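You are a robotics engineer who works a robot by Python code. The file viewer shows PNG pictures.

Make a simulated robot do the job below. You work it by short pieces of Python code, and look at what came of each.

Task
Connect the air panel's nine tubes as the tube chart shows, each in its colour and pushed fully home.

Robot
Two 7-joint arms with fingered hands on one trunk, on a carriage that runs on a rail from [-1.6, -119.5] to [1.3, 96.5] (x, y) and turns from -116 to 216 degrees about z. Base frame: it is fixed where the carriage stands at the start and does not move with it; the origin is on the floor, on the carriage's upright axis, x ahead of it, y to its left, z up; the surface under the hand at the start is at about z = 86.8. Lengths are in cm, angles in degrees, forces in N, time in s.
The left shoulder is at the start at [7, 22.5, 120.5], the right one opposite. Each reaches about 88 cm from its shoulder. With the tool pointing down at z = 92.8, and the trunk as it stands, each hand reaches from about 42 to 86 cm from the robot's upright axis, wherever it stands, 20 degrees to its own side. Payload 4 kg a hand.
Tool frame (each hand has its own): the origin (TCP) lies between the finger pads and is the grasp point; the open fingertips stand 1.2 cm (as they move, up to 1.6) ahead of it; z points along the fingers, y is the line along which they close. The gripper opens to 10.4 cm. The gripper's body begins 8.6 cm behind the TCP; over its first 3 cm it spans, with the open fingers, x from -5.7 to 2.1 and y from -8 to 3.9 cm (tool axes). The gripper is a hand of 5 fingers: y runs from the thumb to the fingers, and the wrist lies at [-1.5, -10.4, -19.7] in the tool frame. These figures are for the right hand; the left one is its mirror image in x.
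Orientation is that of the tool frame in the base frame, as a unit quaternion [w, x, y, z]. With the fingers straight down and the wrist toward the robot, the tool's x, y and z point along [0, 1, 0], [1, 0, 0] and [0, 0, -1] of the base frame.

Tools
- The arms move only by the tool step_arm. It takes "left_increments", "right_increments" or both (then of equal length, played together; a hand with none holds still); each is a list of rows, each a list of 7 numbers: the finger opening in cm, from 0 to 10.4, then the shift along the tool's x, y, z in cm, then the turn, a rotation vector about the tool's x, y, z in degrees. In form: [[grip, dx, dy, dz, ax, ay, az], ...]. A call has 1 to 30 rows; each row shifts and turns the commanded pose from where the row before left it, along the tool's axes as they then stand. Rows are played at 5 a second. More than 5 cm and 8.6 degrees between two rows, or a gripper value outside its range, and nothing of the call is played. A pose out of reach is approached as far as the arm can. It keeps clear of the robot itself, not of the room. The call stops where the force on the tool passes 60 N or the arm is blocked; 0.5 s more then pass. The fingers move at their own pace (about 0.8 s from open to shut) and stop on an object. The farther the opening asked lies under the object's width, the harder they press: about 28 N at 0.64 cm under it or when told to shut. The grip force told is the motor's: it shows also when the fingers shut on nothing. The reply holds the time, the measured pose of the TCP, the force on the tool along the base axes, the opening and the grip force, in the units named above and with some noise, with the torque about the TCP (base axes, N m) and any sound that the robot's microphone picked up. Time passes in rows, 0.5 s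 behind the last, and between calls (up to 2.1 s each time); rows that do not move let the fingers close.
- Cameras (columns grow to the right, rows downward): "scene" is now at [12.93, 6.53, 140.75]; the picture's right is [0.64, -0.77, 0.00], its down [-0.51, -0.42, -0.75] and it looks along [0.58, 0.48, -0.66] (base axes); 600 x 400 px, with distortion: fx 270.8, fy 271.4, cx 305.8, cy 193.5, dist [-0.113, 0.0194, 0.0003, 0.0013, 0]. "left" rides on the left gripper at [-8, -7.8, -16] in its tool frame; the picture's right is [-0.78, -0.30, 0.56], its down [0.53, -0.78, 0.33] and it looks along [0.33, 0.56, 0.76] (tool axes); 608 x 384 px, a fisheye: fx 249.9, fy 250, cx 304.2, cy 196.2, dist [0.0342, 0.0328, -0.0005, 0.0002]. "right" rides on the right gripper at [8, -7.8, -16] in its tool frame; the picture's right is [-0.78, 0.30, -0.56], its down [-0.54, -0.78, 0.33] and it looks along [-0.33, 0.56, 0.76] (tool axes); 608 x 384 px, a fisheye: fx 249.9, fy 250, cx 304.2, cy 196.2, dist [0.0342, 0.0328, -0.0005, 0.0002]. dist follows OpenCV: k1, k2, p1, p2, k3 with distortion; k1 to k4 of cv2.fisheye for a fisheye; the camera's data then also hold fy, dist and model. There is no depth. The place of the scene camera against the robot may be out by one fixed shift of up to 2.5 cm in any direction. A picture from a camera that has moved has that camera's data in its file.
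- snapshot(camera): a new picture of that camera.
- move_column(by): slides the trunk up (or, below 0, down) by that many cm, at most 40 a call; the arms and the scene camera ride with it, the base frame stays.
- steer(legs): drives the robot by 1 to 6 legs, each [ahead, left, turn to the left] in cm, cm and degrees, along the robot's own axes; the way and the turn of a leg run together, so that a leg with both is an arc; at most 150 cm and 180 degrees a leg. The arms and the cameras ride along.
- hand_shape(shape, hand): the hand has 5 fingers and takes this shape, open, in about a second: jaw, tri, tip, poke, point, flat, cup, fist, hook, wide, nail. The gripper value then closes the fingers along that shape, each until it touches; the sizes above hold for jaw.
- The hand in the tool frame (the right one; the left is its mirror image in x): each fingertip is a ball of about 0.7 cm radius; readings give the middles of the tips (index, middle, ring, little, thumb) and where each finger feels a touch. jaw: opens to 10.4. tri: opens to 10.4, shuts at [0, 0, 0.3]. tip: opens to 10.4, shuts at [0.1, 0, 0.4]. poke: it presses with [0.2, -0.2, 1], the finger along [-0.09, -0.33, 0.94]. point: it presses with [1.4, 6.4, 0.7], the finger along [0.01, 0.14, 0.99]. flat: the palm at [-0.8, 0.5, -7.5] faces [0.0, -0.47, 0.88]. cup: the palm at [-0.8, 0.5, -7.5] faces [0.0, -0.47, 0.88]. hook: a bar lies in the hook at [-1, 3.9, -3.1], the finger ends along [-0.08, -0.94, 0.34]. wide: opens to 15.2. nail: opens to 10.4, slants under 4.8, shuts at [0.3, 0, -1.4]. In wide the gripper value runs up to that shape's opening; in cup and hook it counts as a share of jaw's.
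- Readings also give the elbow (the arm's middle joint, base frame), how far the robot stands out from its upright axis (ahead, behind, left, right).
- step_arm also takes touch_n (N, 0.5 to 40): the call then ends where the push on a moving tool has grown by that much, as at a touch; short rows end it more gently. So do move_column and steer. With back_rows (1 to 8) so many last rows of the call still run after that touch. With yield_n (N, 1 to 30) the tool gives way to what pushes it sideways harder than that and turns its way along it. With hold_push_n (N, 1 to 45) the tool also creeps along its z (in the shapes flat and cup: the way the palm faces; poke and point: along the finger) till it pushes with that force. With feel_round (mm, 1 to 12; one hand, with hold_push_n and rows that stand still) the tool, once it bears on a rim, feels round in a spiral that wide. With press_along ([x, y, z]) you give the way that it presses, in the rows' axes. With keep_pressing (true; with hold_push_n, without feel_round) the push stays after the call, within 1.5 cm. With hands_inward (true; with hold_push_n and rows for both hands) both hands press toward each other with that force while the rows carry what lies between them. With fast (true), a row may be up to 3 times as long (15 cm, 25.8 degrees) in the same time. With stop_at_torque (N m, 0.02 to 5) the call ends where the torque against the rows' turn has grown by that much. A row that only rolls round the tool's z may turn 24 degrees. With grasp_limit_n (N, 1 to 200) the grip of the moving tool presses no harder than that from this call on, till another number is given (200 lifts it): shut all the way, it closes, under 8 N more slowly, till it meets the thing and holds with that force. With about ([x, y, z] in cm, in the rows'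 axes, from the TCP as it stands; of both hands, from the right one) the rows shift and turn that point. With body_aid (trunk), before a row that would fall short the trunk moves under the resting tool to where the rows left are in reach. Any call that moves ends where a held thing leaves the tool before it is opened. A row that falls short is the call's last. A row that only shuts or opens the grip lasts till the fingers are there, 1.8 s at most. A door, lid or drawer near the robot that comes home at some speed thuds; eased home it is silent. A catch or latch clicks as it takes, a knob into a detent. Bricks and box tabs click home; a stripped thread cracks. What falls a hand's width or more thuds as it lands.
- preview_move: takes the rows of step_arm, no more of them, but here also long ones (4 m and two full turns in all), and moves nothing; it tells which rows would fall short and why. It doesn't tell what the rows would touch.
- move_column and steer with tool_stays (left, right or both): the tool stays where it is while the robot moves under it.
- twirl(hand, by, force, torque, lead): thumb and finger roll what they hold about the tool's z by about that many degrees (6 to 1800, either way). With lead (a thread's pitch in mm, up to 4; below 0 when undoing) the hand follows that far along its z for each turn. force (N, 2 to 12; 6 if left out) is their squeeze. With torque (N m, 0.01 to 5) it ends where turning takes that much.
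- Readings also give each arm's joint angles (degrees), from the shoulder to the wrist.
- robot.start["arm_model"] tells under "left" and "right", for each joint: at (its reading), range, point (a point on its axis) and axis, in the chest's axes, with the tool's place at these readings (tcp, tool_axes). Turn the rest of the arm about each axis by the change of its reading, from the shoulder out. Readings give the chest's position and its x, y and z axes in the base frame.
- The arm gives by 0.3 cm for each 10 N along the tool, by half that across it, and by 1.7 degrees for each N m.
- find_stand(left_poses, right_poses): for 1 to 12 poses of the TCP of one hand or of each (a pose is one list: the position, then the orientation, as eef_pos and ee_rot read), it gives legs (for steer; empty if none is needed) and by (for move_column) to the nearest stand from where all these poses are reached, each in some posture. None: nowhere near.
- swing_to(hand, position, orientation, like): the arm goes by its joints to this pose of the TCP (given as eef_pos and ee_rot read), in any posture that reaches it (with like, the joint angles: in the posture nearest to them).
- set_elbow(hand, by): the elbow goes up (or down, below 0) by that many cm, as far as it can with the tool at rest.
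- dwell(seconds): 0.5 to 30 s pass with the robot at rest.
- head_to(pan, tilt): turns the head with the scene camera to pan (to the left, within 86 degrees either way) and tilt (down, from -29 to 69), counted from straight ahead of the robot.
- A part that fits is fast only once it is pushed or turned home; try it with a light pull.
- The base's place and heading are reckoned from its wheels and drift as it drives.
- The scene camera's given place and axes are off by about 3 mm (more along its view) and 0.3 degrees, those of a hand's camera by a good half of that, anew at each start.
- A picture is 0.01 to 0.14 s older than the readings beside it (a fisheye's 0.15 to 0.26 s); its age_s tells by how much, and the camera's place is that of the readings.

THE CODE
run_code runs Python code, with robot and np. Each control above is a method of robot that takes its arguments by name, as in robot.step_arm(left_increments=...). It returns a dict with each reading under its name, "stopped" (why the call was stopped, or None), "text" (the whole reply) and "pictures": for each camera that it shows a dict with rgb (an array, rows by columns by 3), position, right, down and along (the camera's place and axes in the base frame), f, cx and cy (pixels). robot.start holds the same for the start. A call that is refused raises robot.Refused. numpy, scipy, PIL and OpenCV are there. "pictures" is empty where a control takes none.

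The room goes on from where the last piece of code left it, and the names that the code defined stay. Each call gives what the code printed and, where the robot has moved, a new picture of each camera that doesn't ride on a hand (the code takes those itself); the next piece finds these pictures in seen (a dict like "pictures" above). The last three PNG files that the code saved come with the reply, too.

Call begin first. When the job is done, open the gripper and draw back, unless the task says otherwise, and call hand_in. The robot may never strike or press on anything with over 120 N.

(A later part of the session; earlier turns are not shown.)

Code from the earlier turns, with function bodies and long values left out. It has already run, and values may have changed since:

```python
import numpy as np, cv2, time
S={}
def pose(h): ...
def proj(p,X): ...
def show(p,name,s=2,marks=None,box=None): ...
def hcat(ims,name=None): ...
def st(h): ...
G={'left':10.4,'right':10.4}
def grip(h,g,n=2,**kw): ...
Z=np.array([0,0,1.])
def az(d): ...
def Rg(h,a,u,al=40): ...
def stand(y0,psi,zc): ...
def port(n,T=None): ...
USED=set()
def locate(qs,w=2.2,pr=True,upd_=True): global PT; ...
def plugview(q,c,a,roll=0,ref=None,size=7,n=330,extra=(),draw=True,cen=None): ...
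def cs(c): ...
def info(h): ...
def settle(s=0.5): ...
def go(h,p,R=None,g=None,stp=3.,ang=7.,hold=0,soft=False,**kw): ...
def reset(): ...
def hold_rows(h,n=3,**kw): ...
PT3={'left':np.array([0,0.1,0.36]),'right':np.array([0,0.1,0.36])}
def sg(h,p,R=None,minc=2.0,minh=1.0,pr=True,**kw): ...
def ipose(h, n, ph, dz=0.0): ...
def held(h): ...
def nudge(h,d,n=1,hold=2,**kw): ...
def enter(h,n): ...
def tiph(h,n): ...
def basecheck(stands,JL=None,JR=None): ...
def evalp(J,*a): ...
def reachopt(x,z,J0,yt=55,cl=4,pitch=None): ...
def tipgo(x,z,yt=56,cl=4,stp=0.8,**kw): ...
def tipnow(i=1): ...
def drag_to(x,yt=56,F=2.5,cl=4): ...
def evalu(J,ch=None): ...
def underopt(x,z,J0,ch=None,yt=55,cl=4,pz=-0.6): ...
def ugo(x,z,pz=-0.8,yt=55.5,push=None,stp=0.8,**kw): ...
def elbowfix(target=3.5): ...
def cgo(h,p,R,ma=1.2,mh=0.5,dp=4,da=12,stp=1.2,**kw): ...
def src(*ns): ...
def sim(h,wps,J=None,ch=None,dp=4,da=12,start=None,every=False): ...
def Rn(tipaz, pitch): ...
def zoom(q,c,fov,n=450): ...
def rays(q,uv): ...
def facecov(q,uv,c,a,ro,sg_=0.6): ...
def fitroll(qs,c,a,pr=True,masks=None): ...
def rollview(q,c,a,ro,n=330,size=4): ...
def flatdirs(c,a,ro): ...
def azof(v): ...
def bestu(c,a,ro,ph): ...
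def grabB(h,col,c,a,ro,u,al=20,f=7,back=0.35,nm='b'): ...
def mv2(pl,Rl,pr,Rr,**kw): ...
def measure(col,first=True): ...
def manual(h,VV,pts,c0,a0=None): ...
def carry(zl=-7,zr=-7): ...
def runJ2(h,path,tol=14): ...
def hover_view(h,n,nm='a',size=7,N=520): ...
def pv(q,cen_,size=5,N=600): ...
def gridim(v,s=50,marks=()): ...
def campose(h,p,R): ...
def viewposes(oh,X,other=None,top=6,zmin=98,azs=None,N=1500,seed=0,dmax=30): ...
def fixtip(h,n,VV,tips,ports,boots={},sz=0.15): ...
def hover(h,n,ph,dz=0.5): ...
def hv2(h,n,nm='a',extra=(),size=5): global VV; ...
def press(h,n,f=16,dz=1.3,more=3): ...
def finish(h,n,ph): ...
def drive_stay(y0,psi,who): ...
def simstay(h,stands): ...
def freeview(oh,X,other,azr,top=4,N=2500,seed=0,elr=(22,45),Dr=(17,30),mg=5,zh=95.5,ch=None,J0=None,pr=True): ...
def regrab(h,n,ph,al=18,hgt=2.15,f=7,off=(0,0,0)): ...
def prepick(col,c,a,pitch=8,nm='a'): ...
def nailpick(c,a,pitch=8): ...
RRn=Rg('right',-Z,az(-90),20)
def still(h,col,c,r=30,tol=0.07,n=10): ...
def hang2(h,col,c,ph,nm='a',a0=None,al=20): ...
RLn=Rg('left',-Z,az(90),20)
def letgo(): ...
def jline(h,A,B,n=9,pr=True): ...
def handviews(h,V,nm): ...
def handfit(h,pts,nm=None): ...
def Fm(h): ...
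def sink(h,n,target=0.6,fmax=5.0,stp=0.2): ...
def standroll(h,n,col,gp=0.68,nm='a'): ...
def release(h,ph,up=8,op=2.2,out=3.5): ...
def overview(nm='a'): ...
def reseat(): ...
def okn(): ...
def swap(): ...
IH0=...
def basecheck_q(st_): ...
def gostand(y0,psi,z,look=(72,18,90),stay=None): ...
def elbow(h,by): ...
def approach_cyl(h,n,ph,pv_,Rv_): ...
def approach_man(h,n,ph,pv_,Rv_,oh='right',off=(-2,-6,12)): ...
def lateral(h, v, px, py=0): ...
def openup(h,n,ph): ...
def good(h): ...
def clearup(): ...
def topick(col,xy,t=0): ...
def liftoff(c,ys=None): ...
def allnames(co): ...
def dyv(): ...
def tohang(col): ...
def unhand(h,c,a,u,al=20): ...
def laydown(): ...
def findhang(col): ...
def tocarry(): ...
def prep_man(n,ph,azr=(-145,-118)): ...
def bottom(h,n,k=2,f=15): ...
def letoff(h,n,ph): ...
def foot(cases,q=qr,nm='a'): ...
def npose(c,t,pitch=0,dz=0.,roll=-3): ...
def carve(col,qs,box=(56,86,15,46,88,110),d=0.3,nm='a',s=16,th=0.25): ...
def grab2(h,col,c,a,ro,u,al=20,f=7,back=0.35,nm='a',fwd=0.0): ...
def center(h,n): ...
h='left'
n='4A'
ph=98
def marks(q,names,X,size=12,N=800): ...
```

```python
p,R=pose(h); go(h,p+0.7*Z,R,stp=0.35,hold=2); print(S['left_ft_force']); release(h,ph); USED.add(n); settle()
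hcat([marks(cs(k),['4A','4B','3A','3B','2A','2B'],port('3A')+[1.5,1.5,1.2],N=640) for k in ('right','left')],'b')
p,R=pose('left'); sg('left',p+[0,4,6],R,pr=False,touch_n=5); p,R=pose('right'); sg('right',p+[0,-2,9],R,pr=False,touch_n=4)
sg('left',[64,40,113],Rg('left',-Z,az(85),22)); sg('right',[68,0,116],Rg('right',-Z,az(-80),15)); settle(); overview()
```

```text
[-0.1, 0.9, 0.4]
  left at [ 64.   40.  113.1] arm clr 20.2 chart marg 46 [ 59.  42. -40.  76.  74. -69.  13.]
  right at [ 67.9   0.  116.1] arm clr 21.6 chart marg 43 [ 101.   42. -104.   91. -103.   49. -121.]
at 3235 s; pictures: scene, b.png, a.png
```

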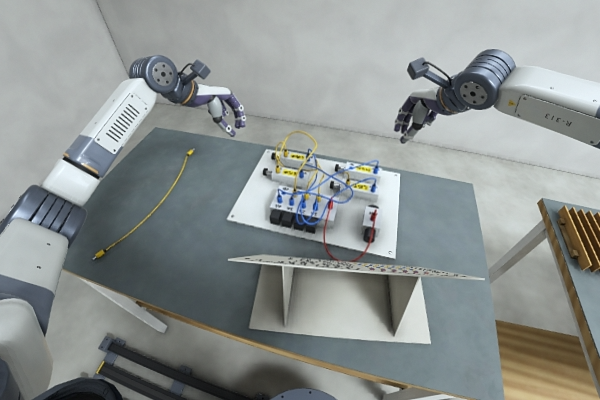

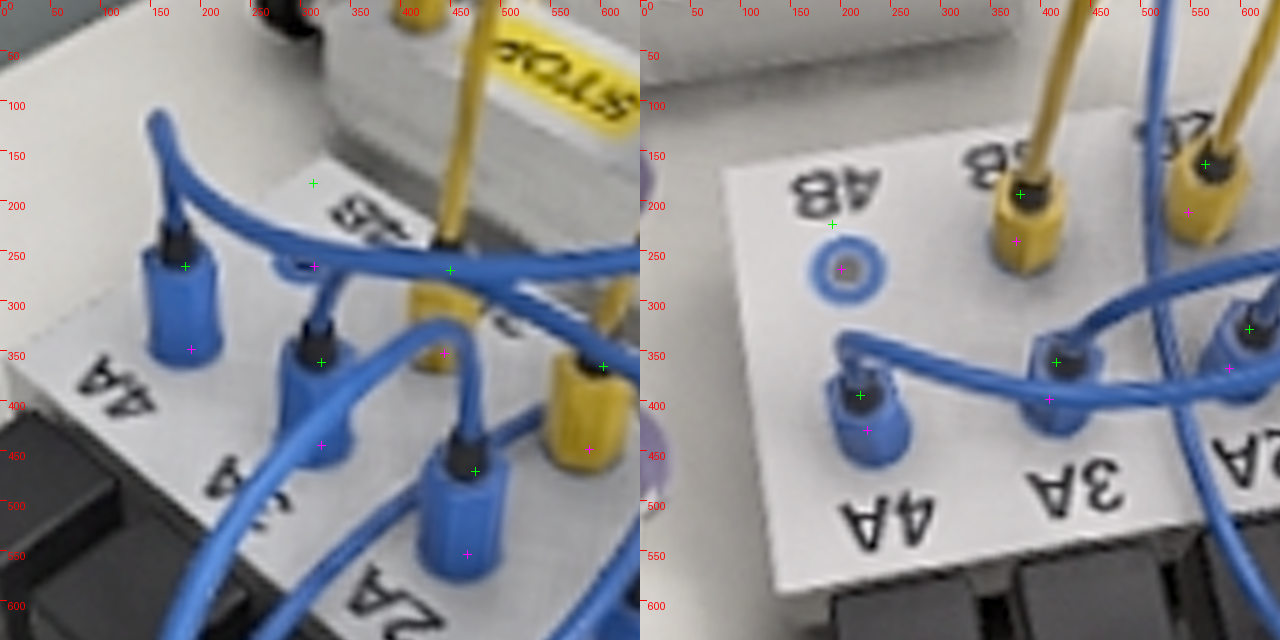

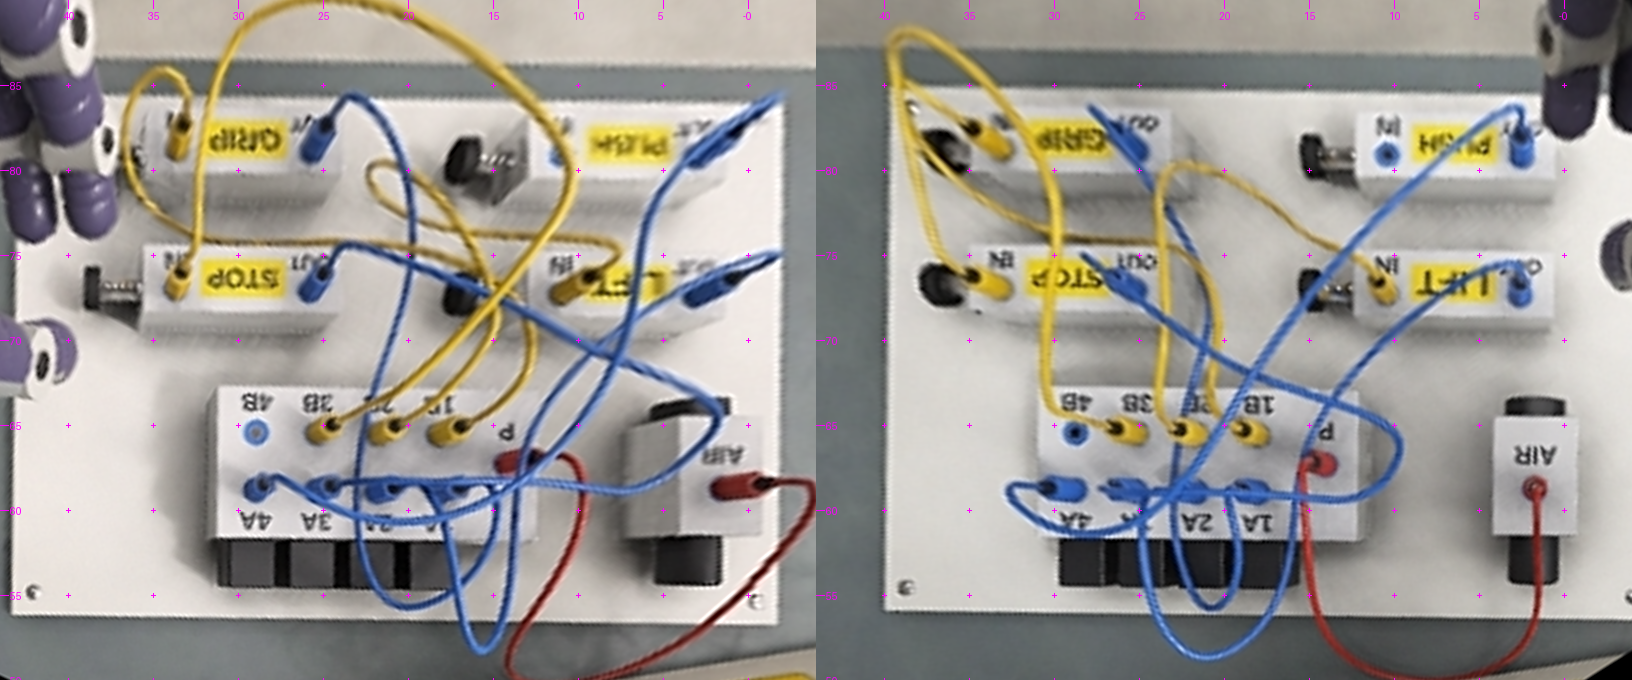

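```python
c,a=topick('yellow',(78.5,71.5),-10); print(c,azof(a))
```

```text
gap 33.0 dist 46 | l err 0.0 m 26 arm 21.7 hand 26.3 [ 69  54 -36  97  83 -89  13] | r err 0.0 m 27 arm 23.7 hand 25.7 [ 117   54  -96  102  -82   66 -145]
  base clr 11.8
base [  0.52  52.21 -40.1 ] chest [0.75, 52.06, 133.16]
plug [78.62 71.28 86.65] a [ 1.   -0.03  0.  ] az -1.6 el 0.0 roll 0 rms 0.205 dil [0.69]
  left at [78.3 71.4 87.8] arm clr 15.5 table marg 21 [ 40.  58. -51.  62.  36. -94. 134.]
plug [78.61 71.37 86.65] a [ 0.99 -0.13 -0.  ] az -7.3 el -0.0 roll 0 rms 0.111 dil [0.45]
[78.61 71.37 86.65] -7.287495625439928
at 3261 s; pictures: scene, a.png
```

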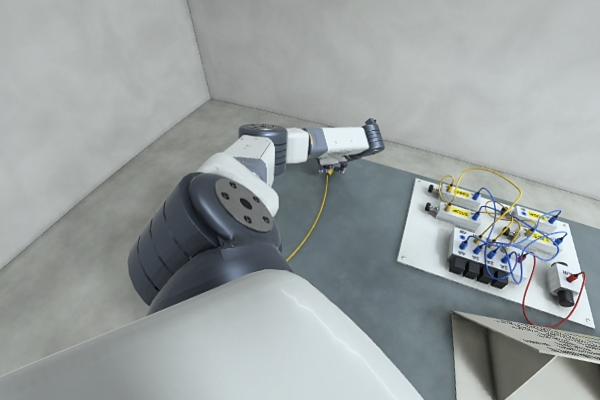

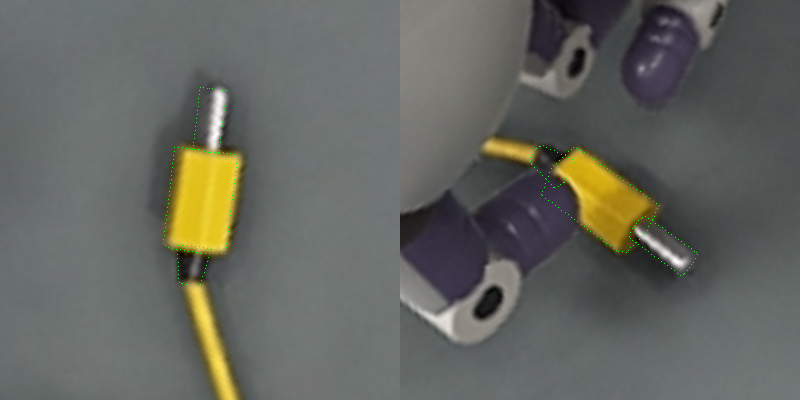

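```python
im=nailpick(c,a); okn(); hcat([im],'a')
```

```text
STOP stopped in row 9 (left hand): the force on the tool changed by as much as was asked; the commanded pose now lies on the row's line, as far along as the tool got
  down z 0.3628893323848985 [1.1, 0.2, -0.2]
  left w 1.01 gf 4.8 F [-0.9, 0.2, 3.1] tips [-0.4, 1.14, -1.36] [-0.27, -1.36, -1.61] touch [[-0.23, 0.68, -1.2], None, None, None, [-0.3, -0.82, -1.31]]
  left w 0.77 gf 4.8 F [-0.6, -0.2, -0.1] tips [-0.21, 1.02, -1.28] [-0.3, -1.31, -1.53] touch [[-0.11, 0.52, -0.85], None, None, None, [-0.17, -0.8, -1.01]]
  left w 0.76 gf 3.7 F [-0.3, -0.5, -0.6] tips [-0.44, 1.0, -1.33] [-0.3, -1.31, -1.53] touch [[-0.13, 0.52, -0.91], None, None, None, [-0.28, -0.81, -1.09]]
at 3270 s; pictures: scene, a.png
```

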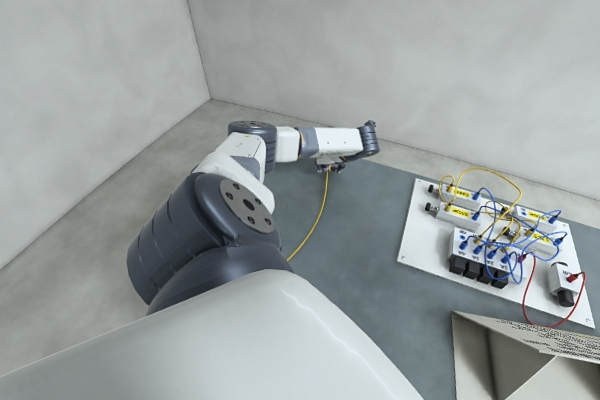

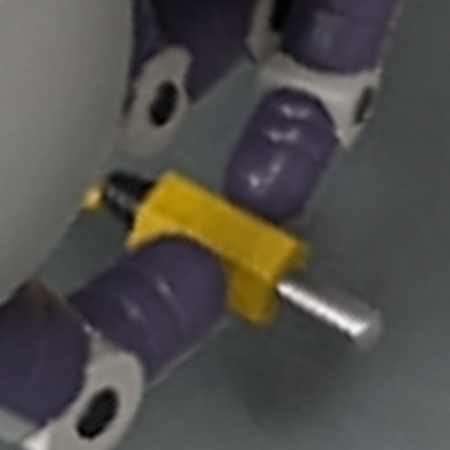

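```python
liftoff(np.array([80.5,71.4,86.65]),ys=68); hcat([show(cs('scene'),None,1.2)],'b'); c,a,ro,Q=tohang('yellow')
for u in bestu(c,a,ro,-90)[:2]:
    R2=Rg('right',a,u,20); pg=c-0.35*a-R2@PT3['right']; print(round(azof(u))); sim('right',[(pg+6*u,R2),(pg,R2)])
```

```text
at [77.5  70.43 93.76] [ 25.  79. -48.  94.  32. -76. 144.] [20.3, 8.4]
  left w 0.75 gf 3.3 F [-0.6, -0.4, -1.0] tips [-0.44, 1.0, -1.33] [-0.3, -1.31, -1.53] touch [[-0.02, 0.6, -0.85], None, None, None, [-0.3, -0.88, -1.07]]
  at [ 73.53  69.6  101.77] [ 18. 102. -54. 115.  22. -53. 163.] [25.8, 15.9]
  left w 0.75 gf 3.4 F [0.1, 0.1, -0.3] tips [-0.44, 1.0, -1.33] [-0.3, -1.31, -1.53] touch [[-0.09, 0.5, -0.86], None, None, None, [-0.36, -0.83, -1.14]]
  base clr 15.1
base [  0.62  51.68 -29.2 ] chest [0.75, 51.98, 134.93]
base [  0.75  68.22 -29.1 ] chest [0.83, 68.27, 134.84]
  left w 0.71 gf 3.2 F [-0.2, -0.2, -0.8] tips [-0.45, 0.89, -1.31] [-0.29, -1.43, -1.5] touch [[-0.1, 0.4, -0.88], None, None, None, [-0.3, -0.76, -1.12]]
  at [ 68.92  68.52 114.25] [ 38.  71. -47. 121.  20. -62. 132.] [27.7, 27.0]
  left w 0.64 gf 3.6 F [-0.1, 0.0, -0.2] tips [-0.34, 0.87, -1.23] [-0.29, -1.43, -1.5] touch [[-0.24, 0.52, -0.9], None, None, None, [-0.3, -0.82, -1.06]]
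  at [ 62.89  68.62 127.26] [ 41.  90. -38. 131.  42. -41. 127.] [26.1, 25.9]
  left w 0.65 gf 3.3 F [0.2, -0.3, -0.1] tips [-0.43, 0.93, -1.39] [-0.29, -1.43, -1.5] touch [[-0.13, 0.52, -0.82], None, None, None, [-0.24, -0.81, -1.04]]
  at [ 60.09  67.6  133.93] [ 46.  90. -32. 134.  52. -46. 125.] [23.6, 23.4]
  left w 0.65 gf 3.9 F [0.3, -0.1, -0.8] tips [-0.43, 0.93, -1.39] [-0.29, -1.43, -1.5] touch [[-0.15, 0.53, -0.78], None, None, None, [-0.29, -0.75, -0.97]]
  at [ 59.01  62.13 146.11] [ 68.  64. -28. 128.  58. -75. 118.] [21.6, 21.4]
  left w 0.65 gf 3.3 F [-0.2, -0.4, 0.9] tips [-0.43, 0.93, -1.39] [-0.29, -1.43, -1.5] touch [[-0.17, 0.53, -0.86], None, None, None, [-0.32, -0.77, -1.05]]
  at [ 59.11  62.19 152.03] [ 79.  58. -28. 122.  61. -82. 115.] [21.5, 21.4]
  left w 0.68 gf 3.4 F [0.8, -0.1, -0.1] tips [-0.44, 1.0, -1.35] [-0.29, -1.33, -1.61] touch [[-0.29, 0.48, -0.86], None, None, None, [-0.19, -0.73, -1.09]]
  swing px 0.2
  rough [ 58.55  63.61 104.47] [0.13, 0.09]
plug [ 58.66  63.69 104.92] a [ 0.03  0.01 -1.  ] az 28.3 el -88.3 roll 20 rms 0.150 dil [ 0.23 -0.14 -0.08]
   view 0 n 312 best 24.0 contrast 1.27
   view 1 n 117 best 12.0 contrast 1.31
   view 2 n 233 best 21.0 contrast 1.19
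  flats toward [-81, -141]
-81
[ 59.5  57.6 105.5] arm 12.3 hand 16.6 marg 25 err 0.00 [  89.    2. -109.   74.  -97.   29. -133.] elbow [ 26.  29. 133.] wrist [ 50.  48. 123.]
[ 58.6  63.5 105.6] arm 15.4 hand 18.3 marg 19 err 0.00 [  90.   -4. -110.   75. -106.   30. -119.] elbow [ 28.  32. 134.] wrist [ 49.  54. 123.]
-141
[ 53.8  59.9 105.4] arm 12.2 hand 16.6 marg 17 err 0.00 [  81.   -6. -101.   91. -142.   86.  -47.] elbow [ 28.  34. 129.] wrist [ 40.  63. 123.]
[ 58.5  63.7 105.6] arm 13.2 hand 18.2 marg 8 err 0.00 [  80.  -15. -100.   75. -140.   82.  -52.] elbow [ 29.  39. 129.] wrist [ 45.  66. 123.]
at 3317 s; pictures: scene, b.png, a.png
```

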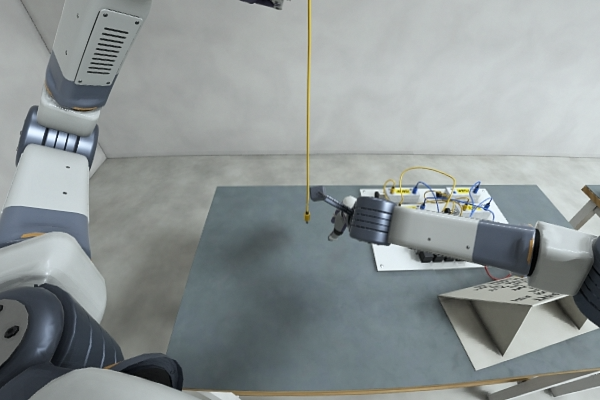

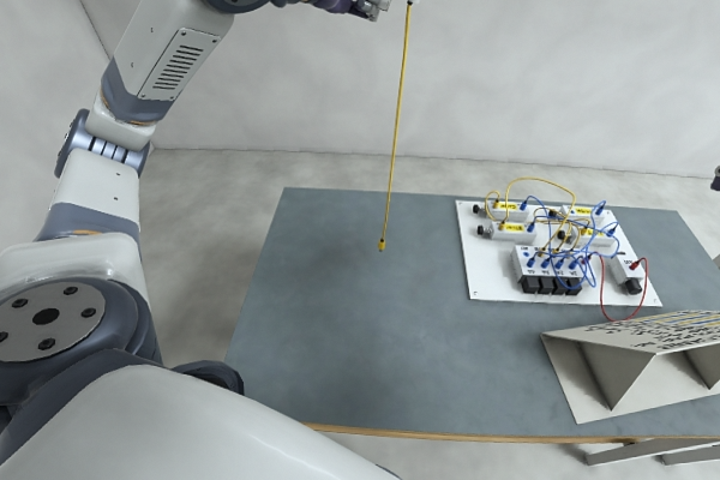

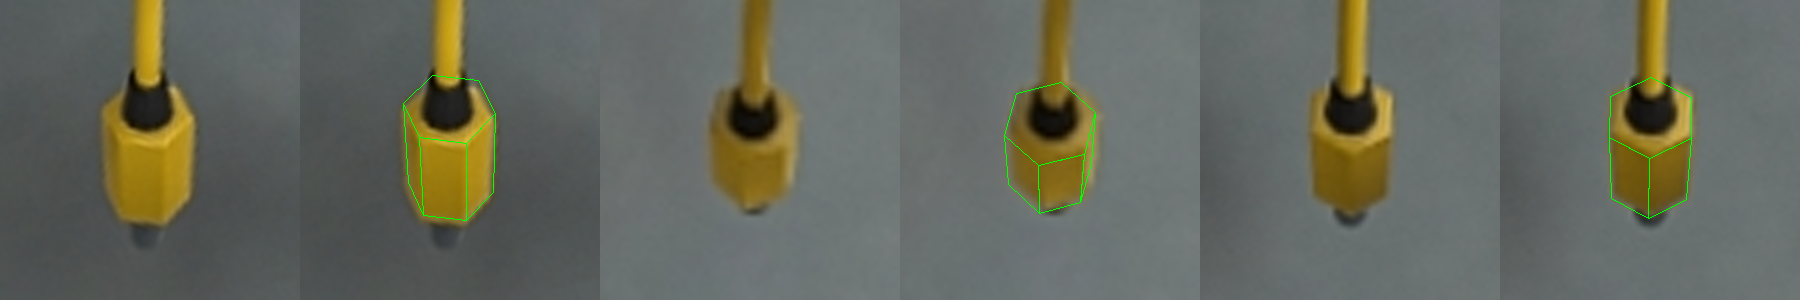

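```python
u=bestu(c,a,ro,-90)[0]; grab2('right','yellow',c,a,ro,u,fwd=0.02); hold_rows('right',2,grasp_limit_n=6); info('right'); info('left')
```

```text
[ 59.3  58.6 105.5] err 0.0 marg 25 arm 12.3 chart hand 16.7 table [  89.    2. -109.   74.  -99.   29. -130.]
   [ 58.6  63.5 105.6] err 0.0 marg 19 arm 15.9 chart hand 18.3 table [  90.   -4. -110.   75. -106.   30. -119.]
  correction [[0.18, 0.07, -0.0], [0.15, 0.07, -0.0], [0.15, 0.07, -0.0]]
  right w 0.58 gf 6.6 F [-0.2, 0.0, 0.0] tips [0.87, 0.94, 0.41] [0.05, -1.15, 0.35] touch [[0.55, 0.61, 0.32], [-0.53, 0.7, 0.47], None, None, [-0.11, -0.59, 0.22]]
  right w 0.71 gf 6.2 F [-0.6, -0.5, 0.5] tips [0.87, 0.94, 0.41] [0.05, -1.15, 0.35] touch [[0.52, 0.71, 0.36], [-0.51, 0.76, 0.65], None, None, [-0.14, -0.52, 0.27]]
  left w 0.65 gf 3.5 F [0.1, 0.1, -0.5] tips [-0.44, 1.0, -1.35] [-0.25, -1.2, -1.51] touch [[-0.15, 0.49, -0.77], None, None, None, [-0.28, -0.84, -1.07]]
at 3329 s; pictures: scene, a.png
```

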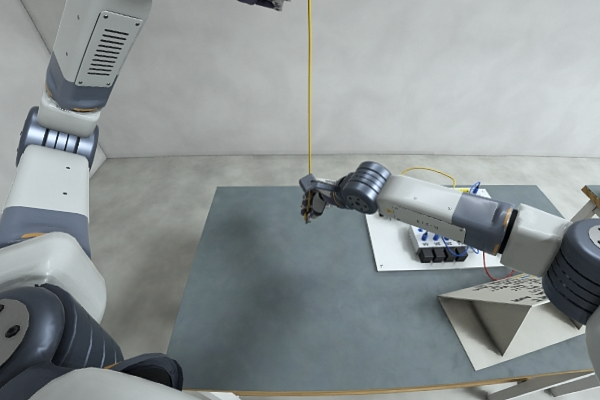

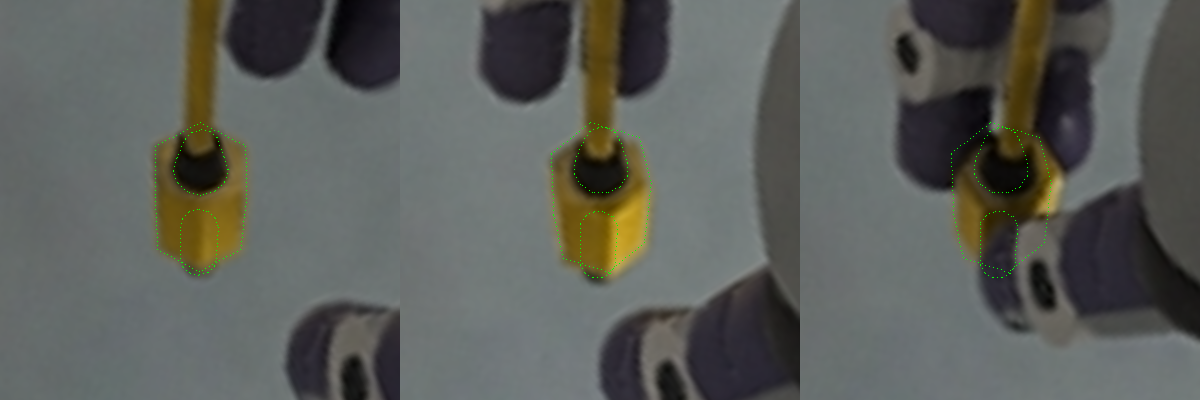

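```python
sg('right',dyv()+[58,44,112],RRn); info('right')
laydown(); c=findhang('yellow'); print(c); settle(6); c,a,ro,Q=hang2('left','yellow',c,90)
```

```text
right at [ 57.9  56.8 112. ] arm clr 16.2 chart marg 30 [  90.    7.  -98.   84. -110.   45. -116.]
  right w 0.62 gf 5.6 F [0.4, 0.0, -0.6] tips [0.87, 0.94, 0.41] [0.05, -1.15, 0.35] touch [[0.51, 0.74, 0.32], [-0.48, 0.83, 0.6], None, None, [-0.09, -0.54, 0.24]]
  left w 0.65 gf 3.7 F [-0.3, 0.9, -0.2] tips [-0.44, 1.0, -1.35] [-0.25, -1.2, -1.51] touch [[-0.08, 0.5, -0.82], None, None, None, [-0.16, -0.78, -1.18]]
  right w 0.59 gf 5.8 F [0.5, 0.3, 0.2] tips [0.87, 0.94, 0.41] [0.05, -1.15, 0.35] touch [[0.54, 0.75, 0.32], [-0.5, 0.8, 0.63], None, None, [-0.01, -0.46, 0.32]]
  right at [ 61.1  59.1 136. ] arm clr 28.7 chart marg 21 [ 110.   -2.  -85.   64.  -85.   63. -132.]
  right w 0.59 gf 6.2 F [-0.2, -0.1, -0.9] tips [0.87, 0.94, 0.41] [0.05, -1.15, 0.35] touch [[0.49, 0.7, 0.33], [-0.55, 0.75, 0.54], None, None, [0.02, -0.48, 0.36]]
  left at [ 64.2  75.  107.2] arm clr 34.1 table marg 25 [ 45.  82. -60. 119.  44. -52.  87.]
[65.13 61.58 95.99]
  rough [64.98 61.83 96.75] [0.84, 0.69]
plug [65.11 61.6  96.93] a [ 0.05  0.13 -0.99] az 68.8 el -82.0 roll -27 rms 0.132 dil [ 0.09  0.06 -0.19]
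   view 0 n 439 best 36.0 contrast 1.93
   view 1 n 155 best 39.0 contrast 3.77
   view 2 n 295 best 30.0 contrast 1.14
  flats toward [81, 141]
at 3378 s; pictures: scene, b.png, a.png
```

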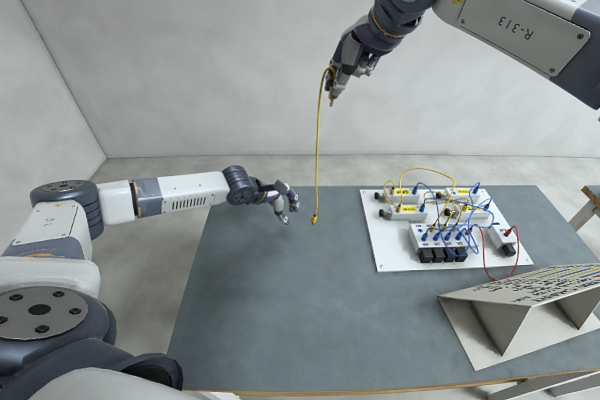

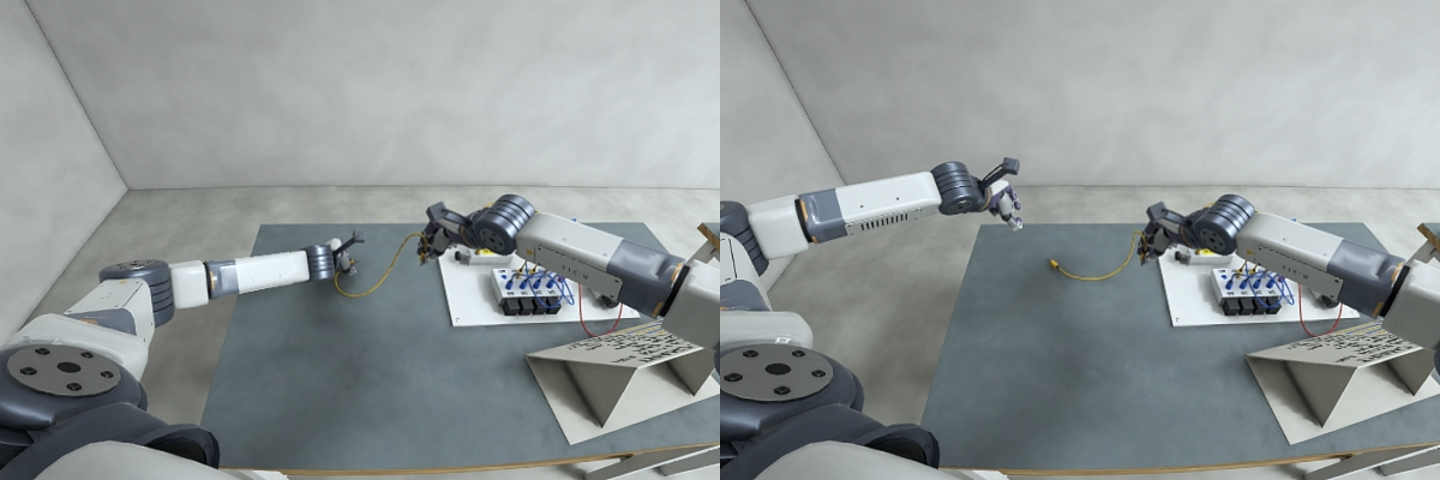

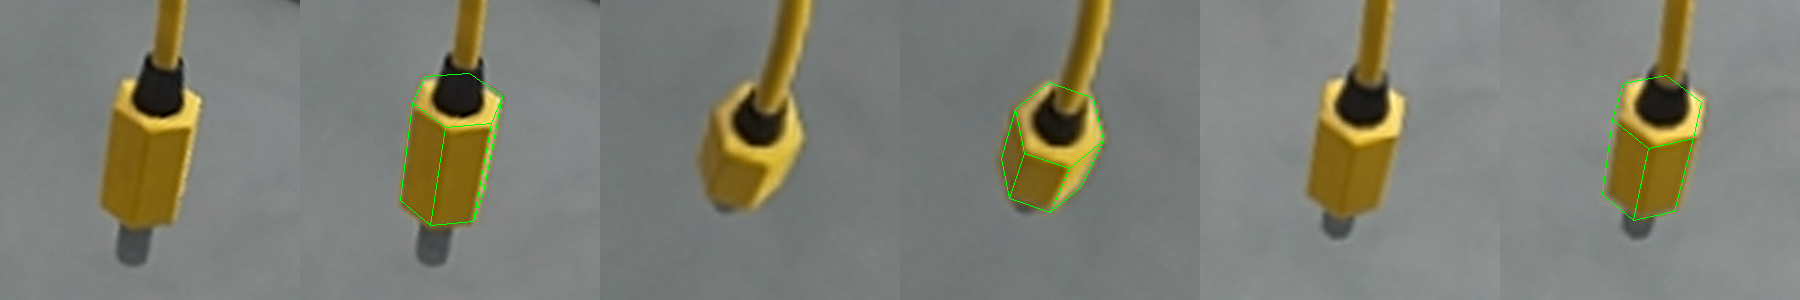

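```python
u=bestu(c,a,ro,90)[0]; grab2('left','yellow',c,a,ro,u,fwd=-0.04,back=0.4); hold_rows('left',2,grasp_limit_n=5); info('left')
```

```text
[65.8 66.5 98.4] err 0.0 marg 39 arm 26.0 table hand 11.2 table [ 47.  61. -67. 105.  32. -56.  80.]
   [65.  61.6 97.7] err 0.0 marg 41 arm 25.3 table hand 10.5 table [ 48.  53. -67. 103.  28. -61.  82.]
  correction [[-0.07, 0.22, -0.0], [-0.07, 0.22, -0.0], [-0.06, 0.21, -0.0]]
  left w 0.59 gf 6.6 F [0.1, 0.2, 0.0] tips [-0.85, 1.21, 0.39] [0.03, -0.99, 0.32] touch [[-0.77, 0.77, 0.38], [0.45, 0.53, 0.71], None, None, [-0.17, -0.48, 0.26]]
  left w 0.59 gf 5.7 F [0.5, 1.3, 0.0] tips [-0.92, 1.04, 0.41] [0.04, -1.07, 0.32] touch [[-0.72, 0.69, 0.42], [0.42, 0.4, 0.49], None, None, [-0.13, -0.57, 0.42]]
at 3388 s; pictures: scene, a.png
```

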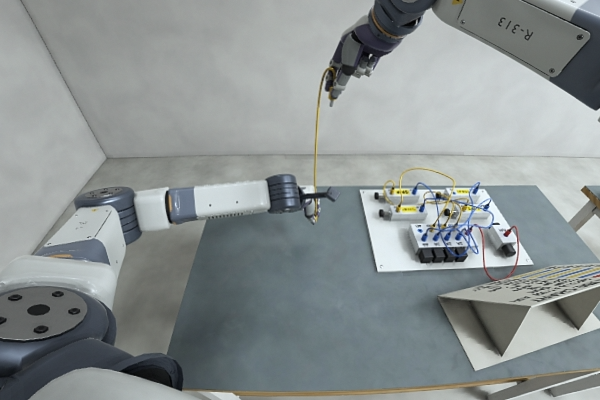

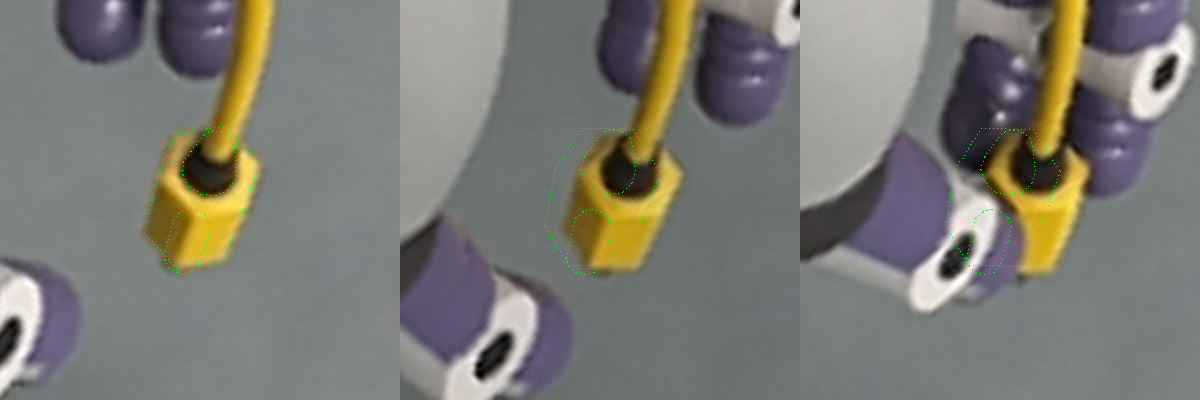

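```python
h='left'; grip(h,2.6,3,grasp_limit_n=7); reset(); p,R=pose(h); go(h,p+R@np.array([-0.22,0,0]),R,stp=0.3,hold=2); settle(5)
ims=[plugview(cs(h),pose(h)[0]+pose(h)[1]@IH0[h][0],pose(h)[1]@IH0[h][1],0,n=400,size=6)]
G[h]=0.0; hold_rows(h,5,grasp_limit_n=7); info(h); hold_rows(h,2,grasp_limit_n=5.5); info(h)
ims.append(plugview(cs(h),pose(h)[0]+pose(h)[1]@IH0[h][0],pose(h)[1]@IH0[h][1],0,n=400,size=6)); hcat(ims,'a')
```

```text
left w 0.6 gf 6.5 F [0.2, 1.2, 0.4] tips [-0.94, 0.89, 0.43] [-0.03, -1.25, 0.27] touch [[-0.7, 0.48, 0.31], [0.5, 0.48, 0.74], None, None, [-0.03, -0.74, 0.33]]
  left w 0.62 gf 5.7 F [-0.2, 1.4, -0.6] tips [-0.94, 0.89, 0.43] [0.0, -1.42, 0.35] touch [[-0.67, 0.46, 0.35], [0.64, 0.39, 0.61], None, None, [-0.12, -0.74, 0.32]]
at 3399 s; pictures: scene, a.png
```

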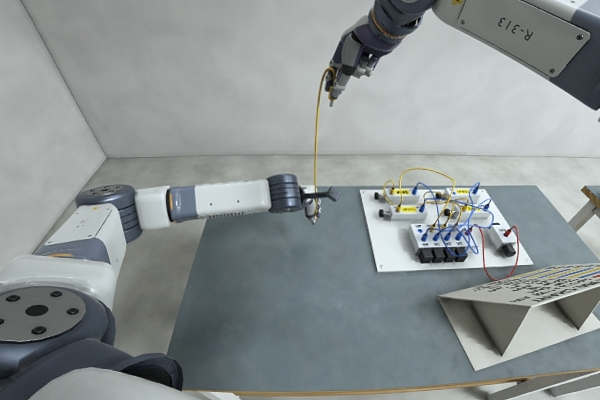

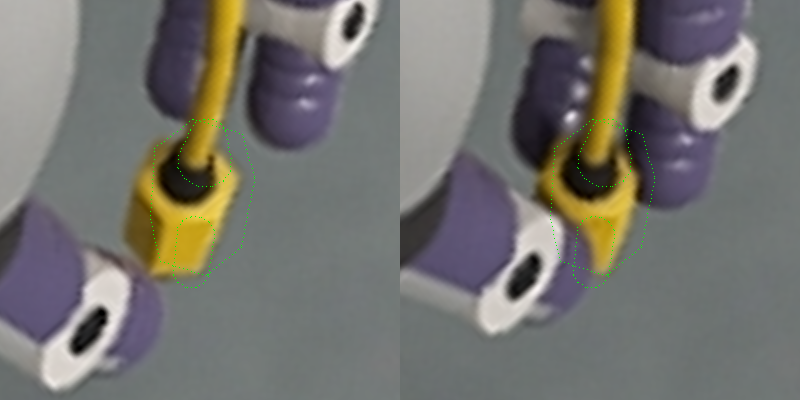

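```python
tocarry(); h='right'; n='PUSHIN'; ph=-85; Rv=Rg('left',-Z,az(102),50); ch=stand(11,15,134)
sim('right',[ipose('right',n,ph,14),ipose('right',n,ph,-1.4),ipose('right',n,-110,-1.4),ipose('right',n,-70,-1.4)],ch=ch,start=ipose('right',port(n)+[-15,-4,0],ph,30))
sim('left',[([70,37,120],Rv),([73,36,112],Rv)],ch=ch,start=(port(n)+[-20,22,30],RLn))
gostand(11,15,134,look=(76,14,90)); pH,RH=ipose(h,port(n)+[-8,0,0],ph,27)
mv2([66,28,125],Rv,pH,RH,stp=2.0); settle(); qs=[cs('left'),cs('right')]
c,a=held(h); VV=[pv(q,c,6,560) for q in qs]
hcat([gridim(v,marks=[(c+2.5*a,(0,255,0)),(c-1.1*a,(0,255,0))]) for v in VV],'a'); hcat([show(q,None,1.2) for q in qs],'b'); info('left'); info('right')
```

```text
left w 0.69 gf 5.3 F [0.5, 0.2, 0.1] tips [-0.86, 0.89, 0.45] [0.1, -1.17, 0.27] touch [[-0.6, 0.51, 0.31], [0.6, 0.5, 0.54], None, None, [-0.07, -0.71, 0.28]]
  right w 0.72 gf 5.9 F [0.0, -0.3, -1.0] tips [0.87, 0.94, 0.41] [0.07, -1.03, 0.15] touch [[0.5, 0.68, 0.29], [-0.51, 0.79, 0.61], None, None, [-0.06, -0.53, 0.34]]
[ 81.2  10.6 107.6] arm 14.1 hand 15.9 marg 45 err 0.00 [  87.   32. -101.   60. -107.   37. -125.] elbow [ 46. -17. 132.] wrist [ 70.   2. 125.]
[81.2 10.6 92.2] arm 6.9 hand 0.5 marg 39 err 0.00 [  71.   23. -102.   41. -105.   22. -132.] elbow [ 45. -12. 123.] wrist [ 70.   2. 110.]
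[81.1 10.7 92.2] arm 7.6 hand 0.5 marg 29 err 0.00 [  73.   19. -106.   46. -135.   39.  -79.] elbow [ 45. -10. 124.] wrist [ 68.   8. 110.]
[81.2 10.5 92.2] arm 4.7 hand 0.5 marg 1 err 1.15 [  66.   23.  -85.   36.  -90.   26. -171.] elbow [ 44. -12. 121.] wrist [ 71.   1. 110.]
[ 70  37 120] arm 20.2 hand 27.9 marg 49 err 0.00 [ 67.  26. -49.  66.  81. -52.  37.] elbow [ 26.  55. 123.] wrist [ 56.  51. 132.]
[ 73  36 112] arm 18.2 hand 19.8 marg 42 err 0.00 [ 64.  19. -49.  52.  84. -46.  24.] elbow [ 28.  52. 121.] wrist [ 59.  50. 124.]
  base clr 15.3
base [-0.07  9.53 14.6 ] chest [0.05, 9.56, 135.06]
  left w 0.69 gf 5.5 F [-1.0, 1.3, -1.5] tips [-0.86, 0.89, 0.45] [0.1, -1.17, 0.27] touch [[-0.58, 0.46, 0.37], [0.77, 0.4, 0.5], None, None, [-0.06, -0.68, 0.24]]
  right w 0.58 gf 6.1 F [-0.1, 0.3, -0.8] tips [0.87, 0.94, 0.41] [-0.11, -1.01, 0.28] touch [[0.5, 0.78, 0.26], [-0.56, 0.83, 0.63], None, None, [-0.08, -0.38, 0.26]]
at 3419 s; pictures: scene, a.png, b.png
```

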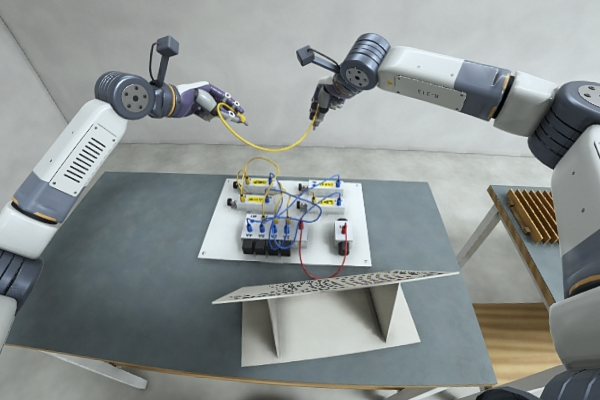

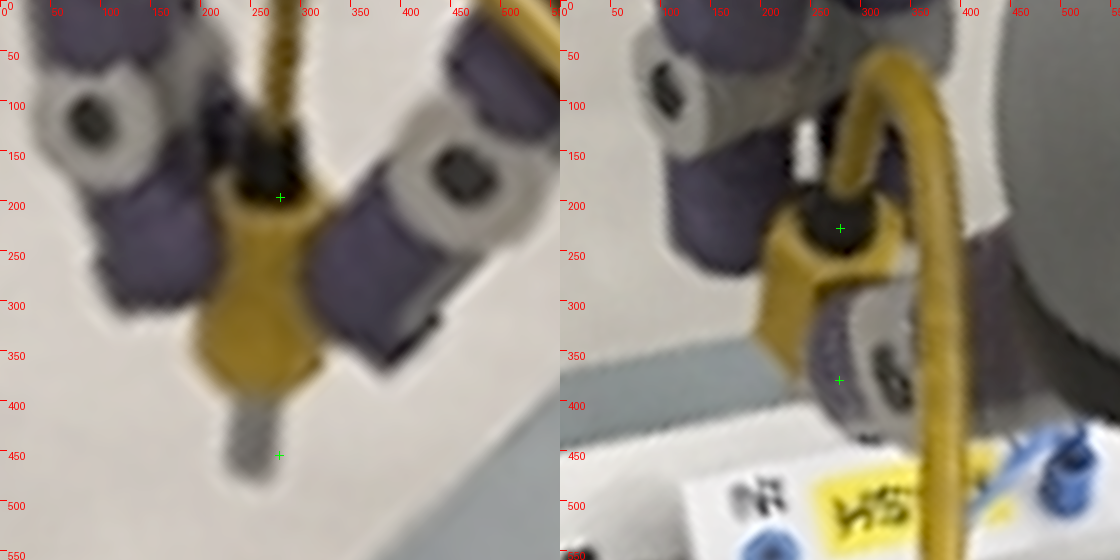

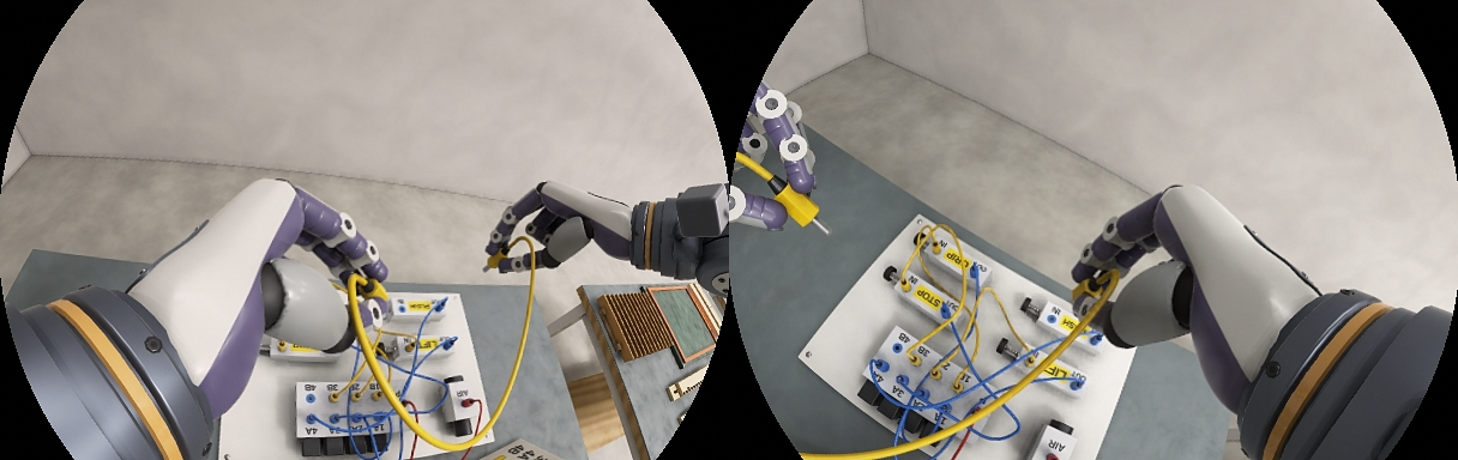

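```python
fixtip(h,n,VV,{0:(248,462),1:(247,385)},{i:proj(VV[i],port(n)) for i in (0,1)},{0:(272,183),1:(277,224)},sz=0.3)
mv2([70,37,120],Rv,*ipose(h,n,ph,12),stp=1.8); settle(); qs+=[cs('left'),cs('right')]
mv2([73,36,112],Rv,*ipose(h,n,ph,4),stp=1.2); settle(); qs+=[cs('left'),cs('right')]; locate(qs)
hover(h,n,ph,0.8); hv2(h,n); hcat([show(cs('left'),None,1.2),show(cs('right'),None,1.2)],'b')
```

```text
tip moved [0.05 0.42 0.13] boot [0.05 0.02 0.11] tip-port [-8.11  0.44 27.06] tilt [0.   0.11] res [1.1, 0.6, -0.6, -1.2, 0.4, 0.8, -0.0, -0.7]
panel [-0.06  0.06 -0.07] 6 rms 0.076
  right w 0.56 gf 5.5 F [0.4, -0.2, -0.6] tips [0.83, 0.93, 0.42] [-0.11, -1.01, 0.28] touch [[0.51, 0.65, 0.34], [-0.51, 0.79, 0.56], None, None, [-0.15, -0.32, 0.3]]
at 3429 s; pictures: scene, a.png, b.png
```

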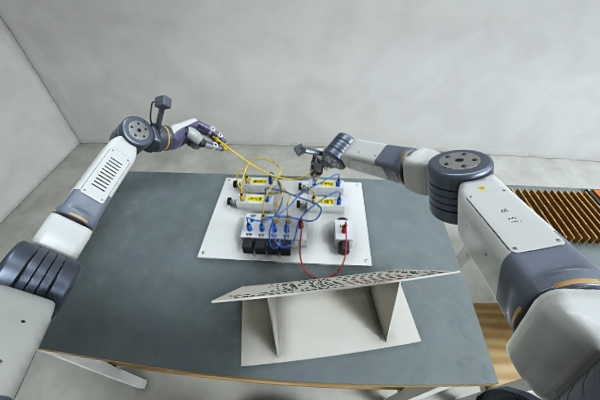

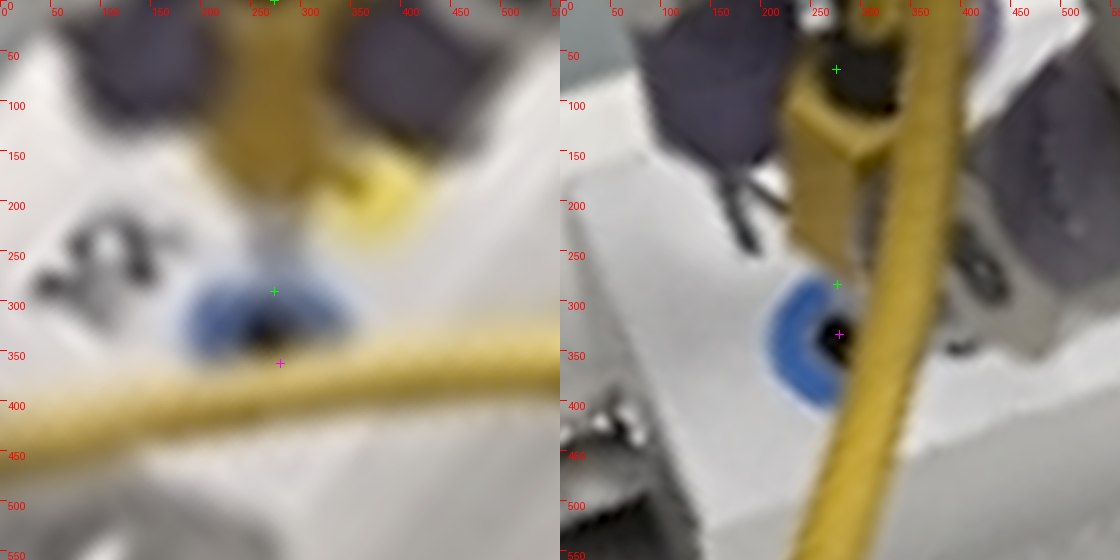

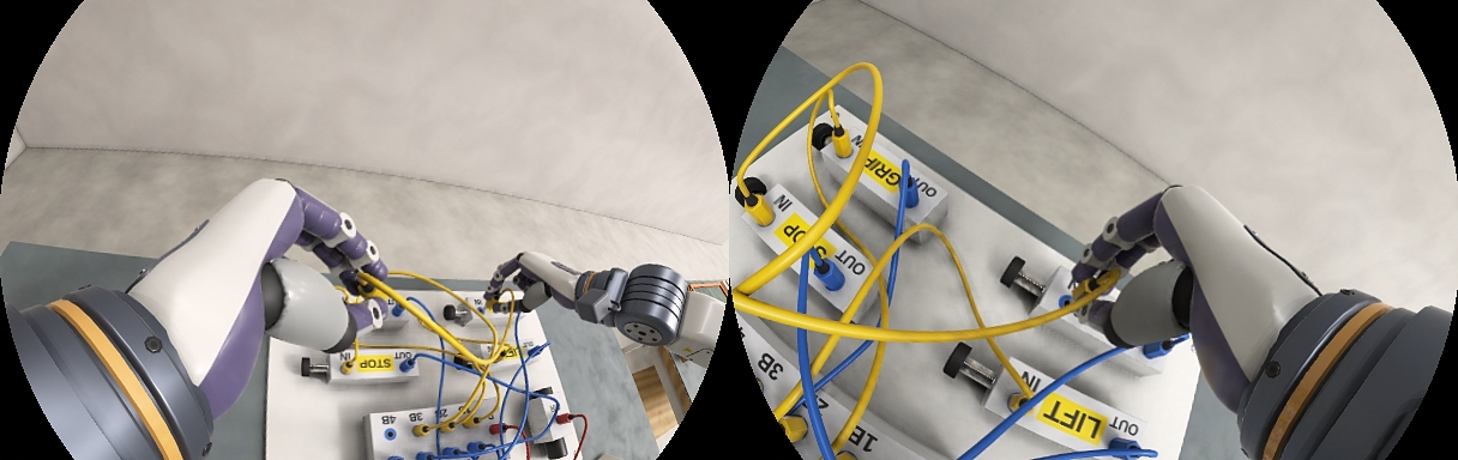

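```python
fixtip(h,n,VV,{0:(273,268),1:(299,294)},{0:(270,334),1:(289,341)},{0:(277,-25),1:(305,78)},sz=0.2)
hover(h,n,ph,0.3); center(h,n); hv2(h,n)
```

```text
tip moved [-0.03 -0.1  -0.13] boot [-0.02 -0.15 -0.13] tip-port [ 0.02 -0.1   0.8 ] tilt [-0.    0.01] res [-0.0, -0.5, -0.2, 0.3, -0.2, -0.4, -0.1, 0.4]
  right w 0.56 gf 5.8 F [0.5, -0.5, -0.7] tips [0.83, 0.93, 0.42] [-0.11, -1.01, 0.28] touch [[0.54, 0.71, 0.29], [-0.55, 0.78, 0.65], None, None, [-0.12, -0.37, 0.32]]
at 3433 s; pictures: scene, a.png
```

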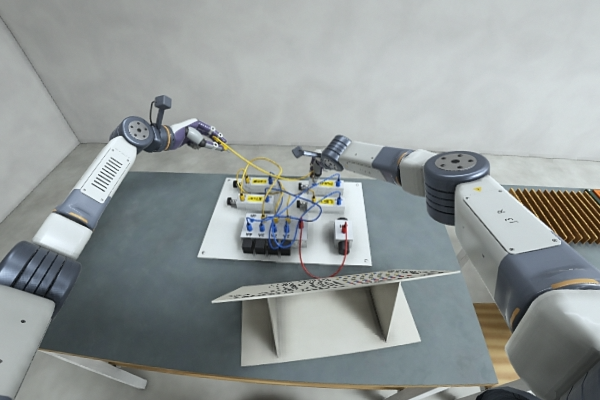

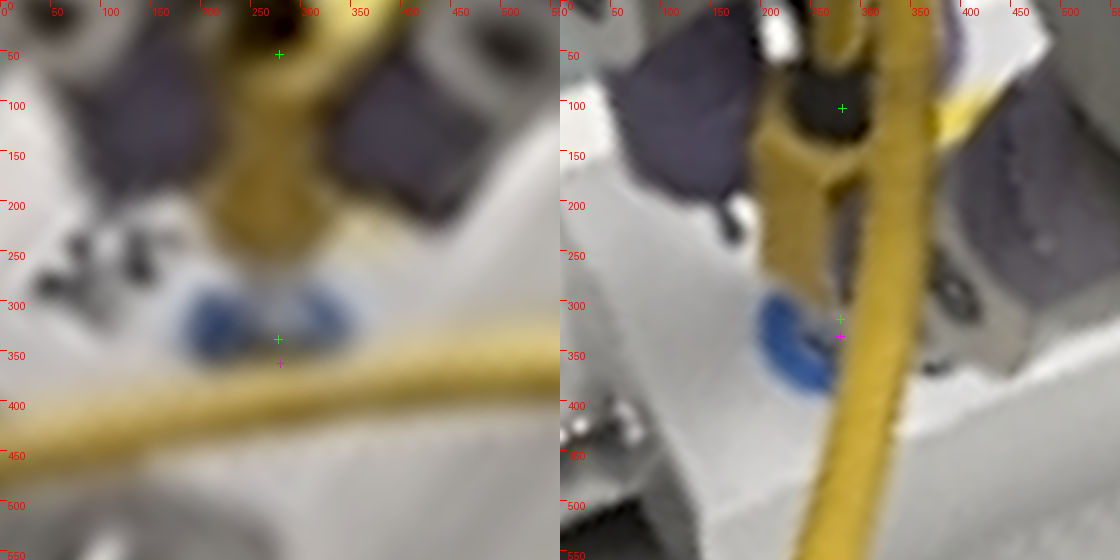

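```python
enter(h,n); print(sink(h,n,0.7)); hv2(h,n); print(tiph(h,n))
```

```text
STOP stopped in row 10 (right hand): the force on the tool changed by as much as was asked; the commanded pose now lies on the row's line, as far along as the tool got
  depth 0.36 F [0.7, 0.3, 1.0] w 0.57 gf 5.5
   sink 0.39 [-0.1 -0.3  2.5] 0.57
   sink 0.62 [ 0.5 -0.9  2.6] 0.57
   sink 0.74 [ 0.4 -0.6  3.3] 0.57
True
  right w 0.57 gf 6.4 F [0.4, -0.6, 3.3] tips [0.83, 0.93, 0.42] [-0.11, -1.01, 0.28] touch [[0.52, 0.64, 0.3], [-0.58, 0.81, 0.57], None, None, [-0.11, -0.4, 0.3]]
2.2244629101750206
at 3439 s; pictures: scene, a.png
```

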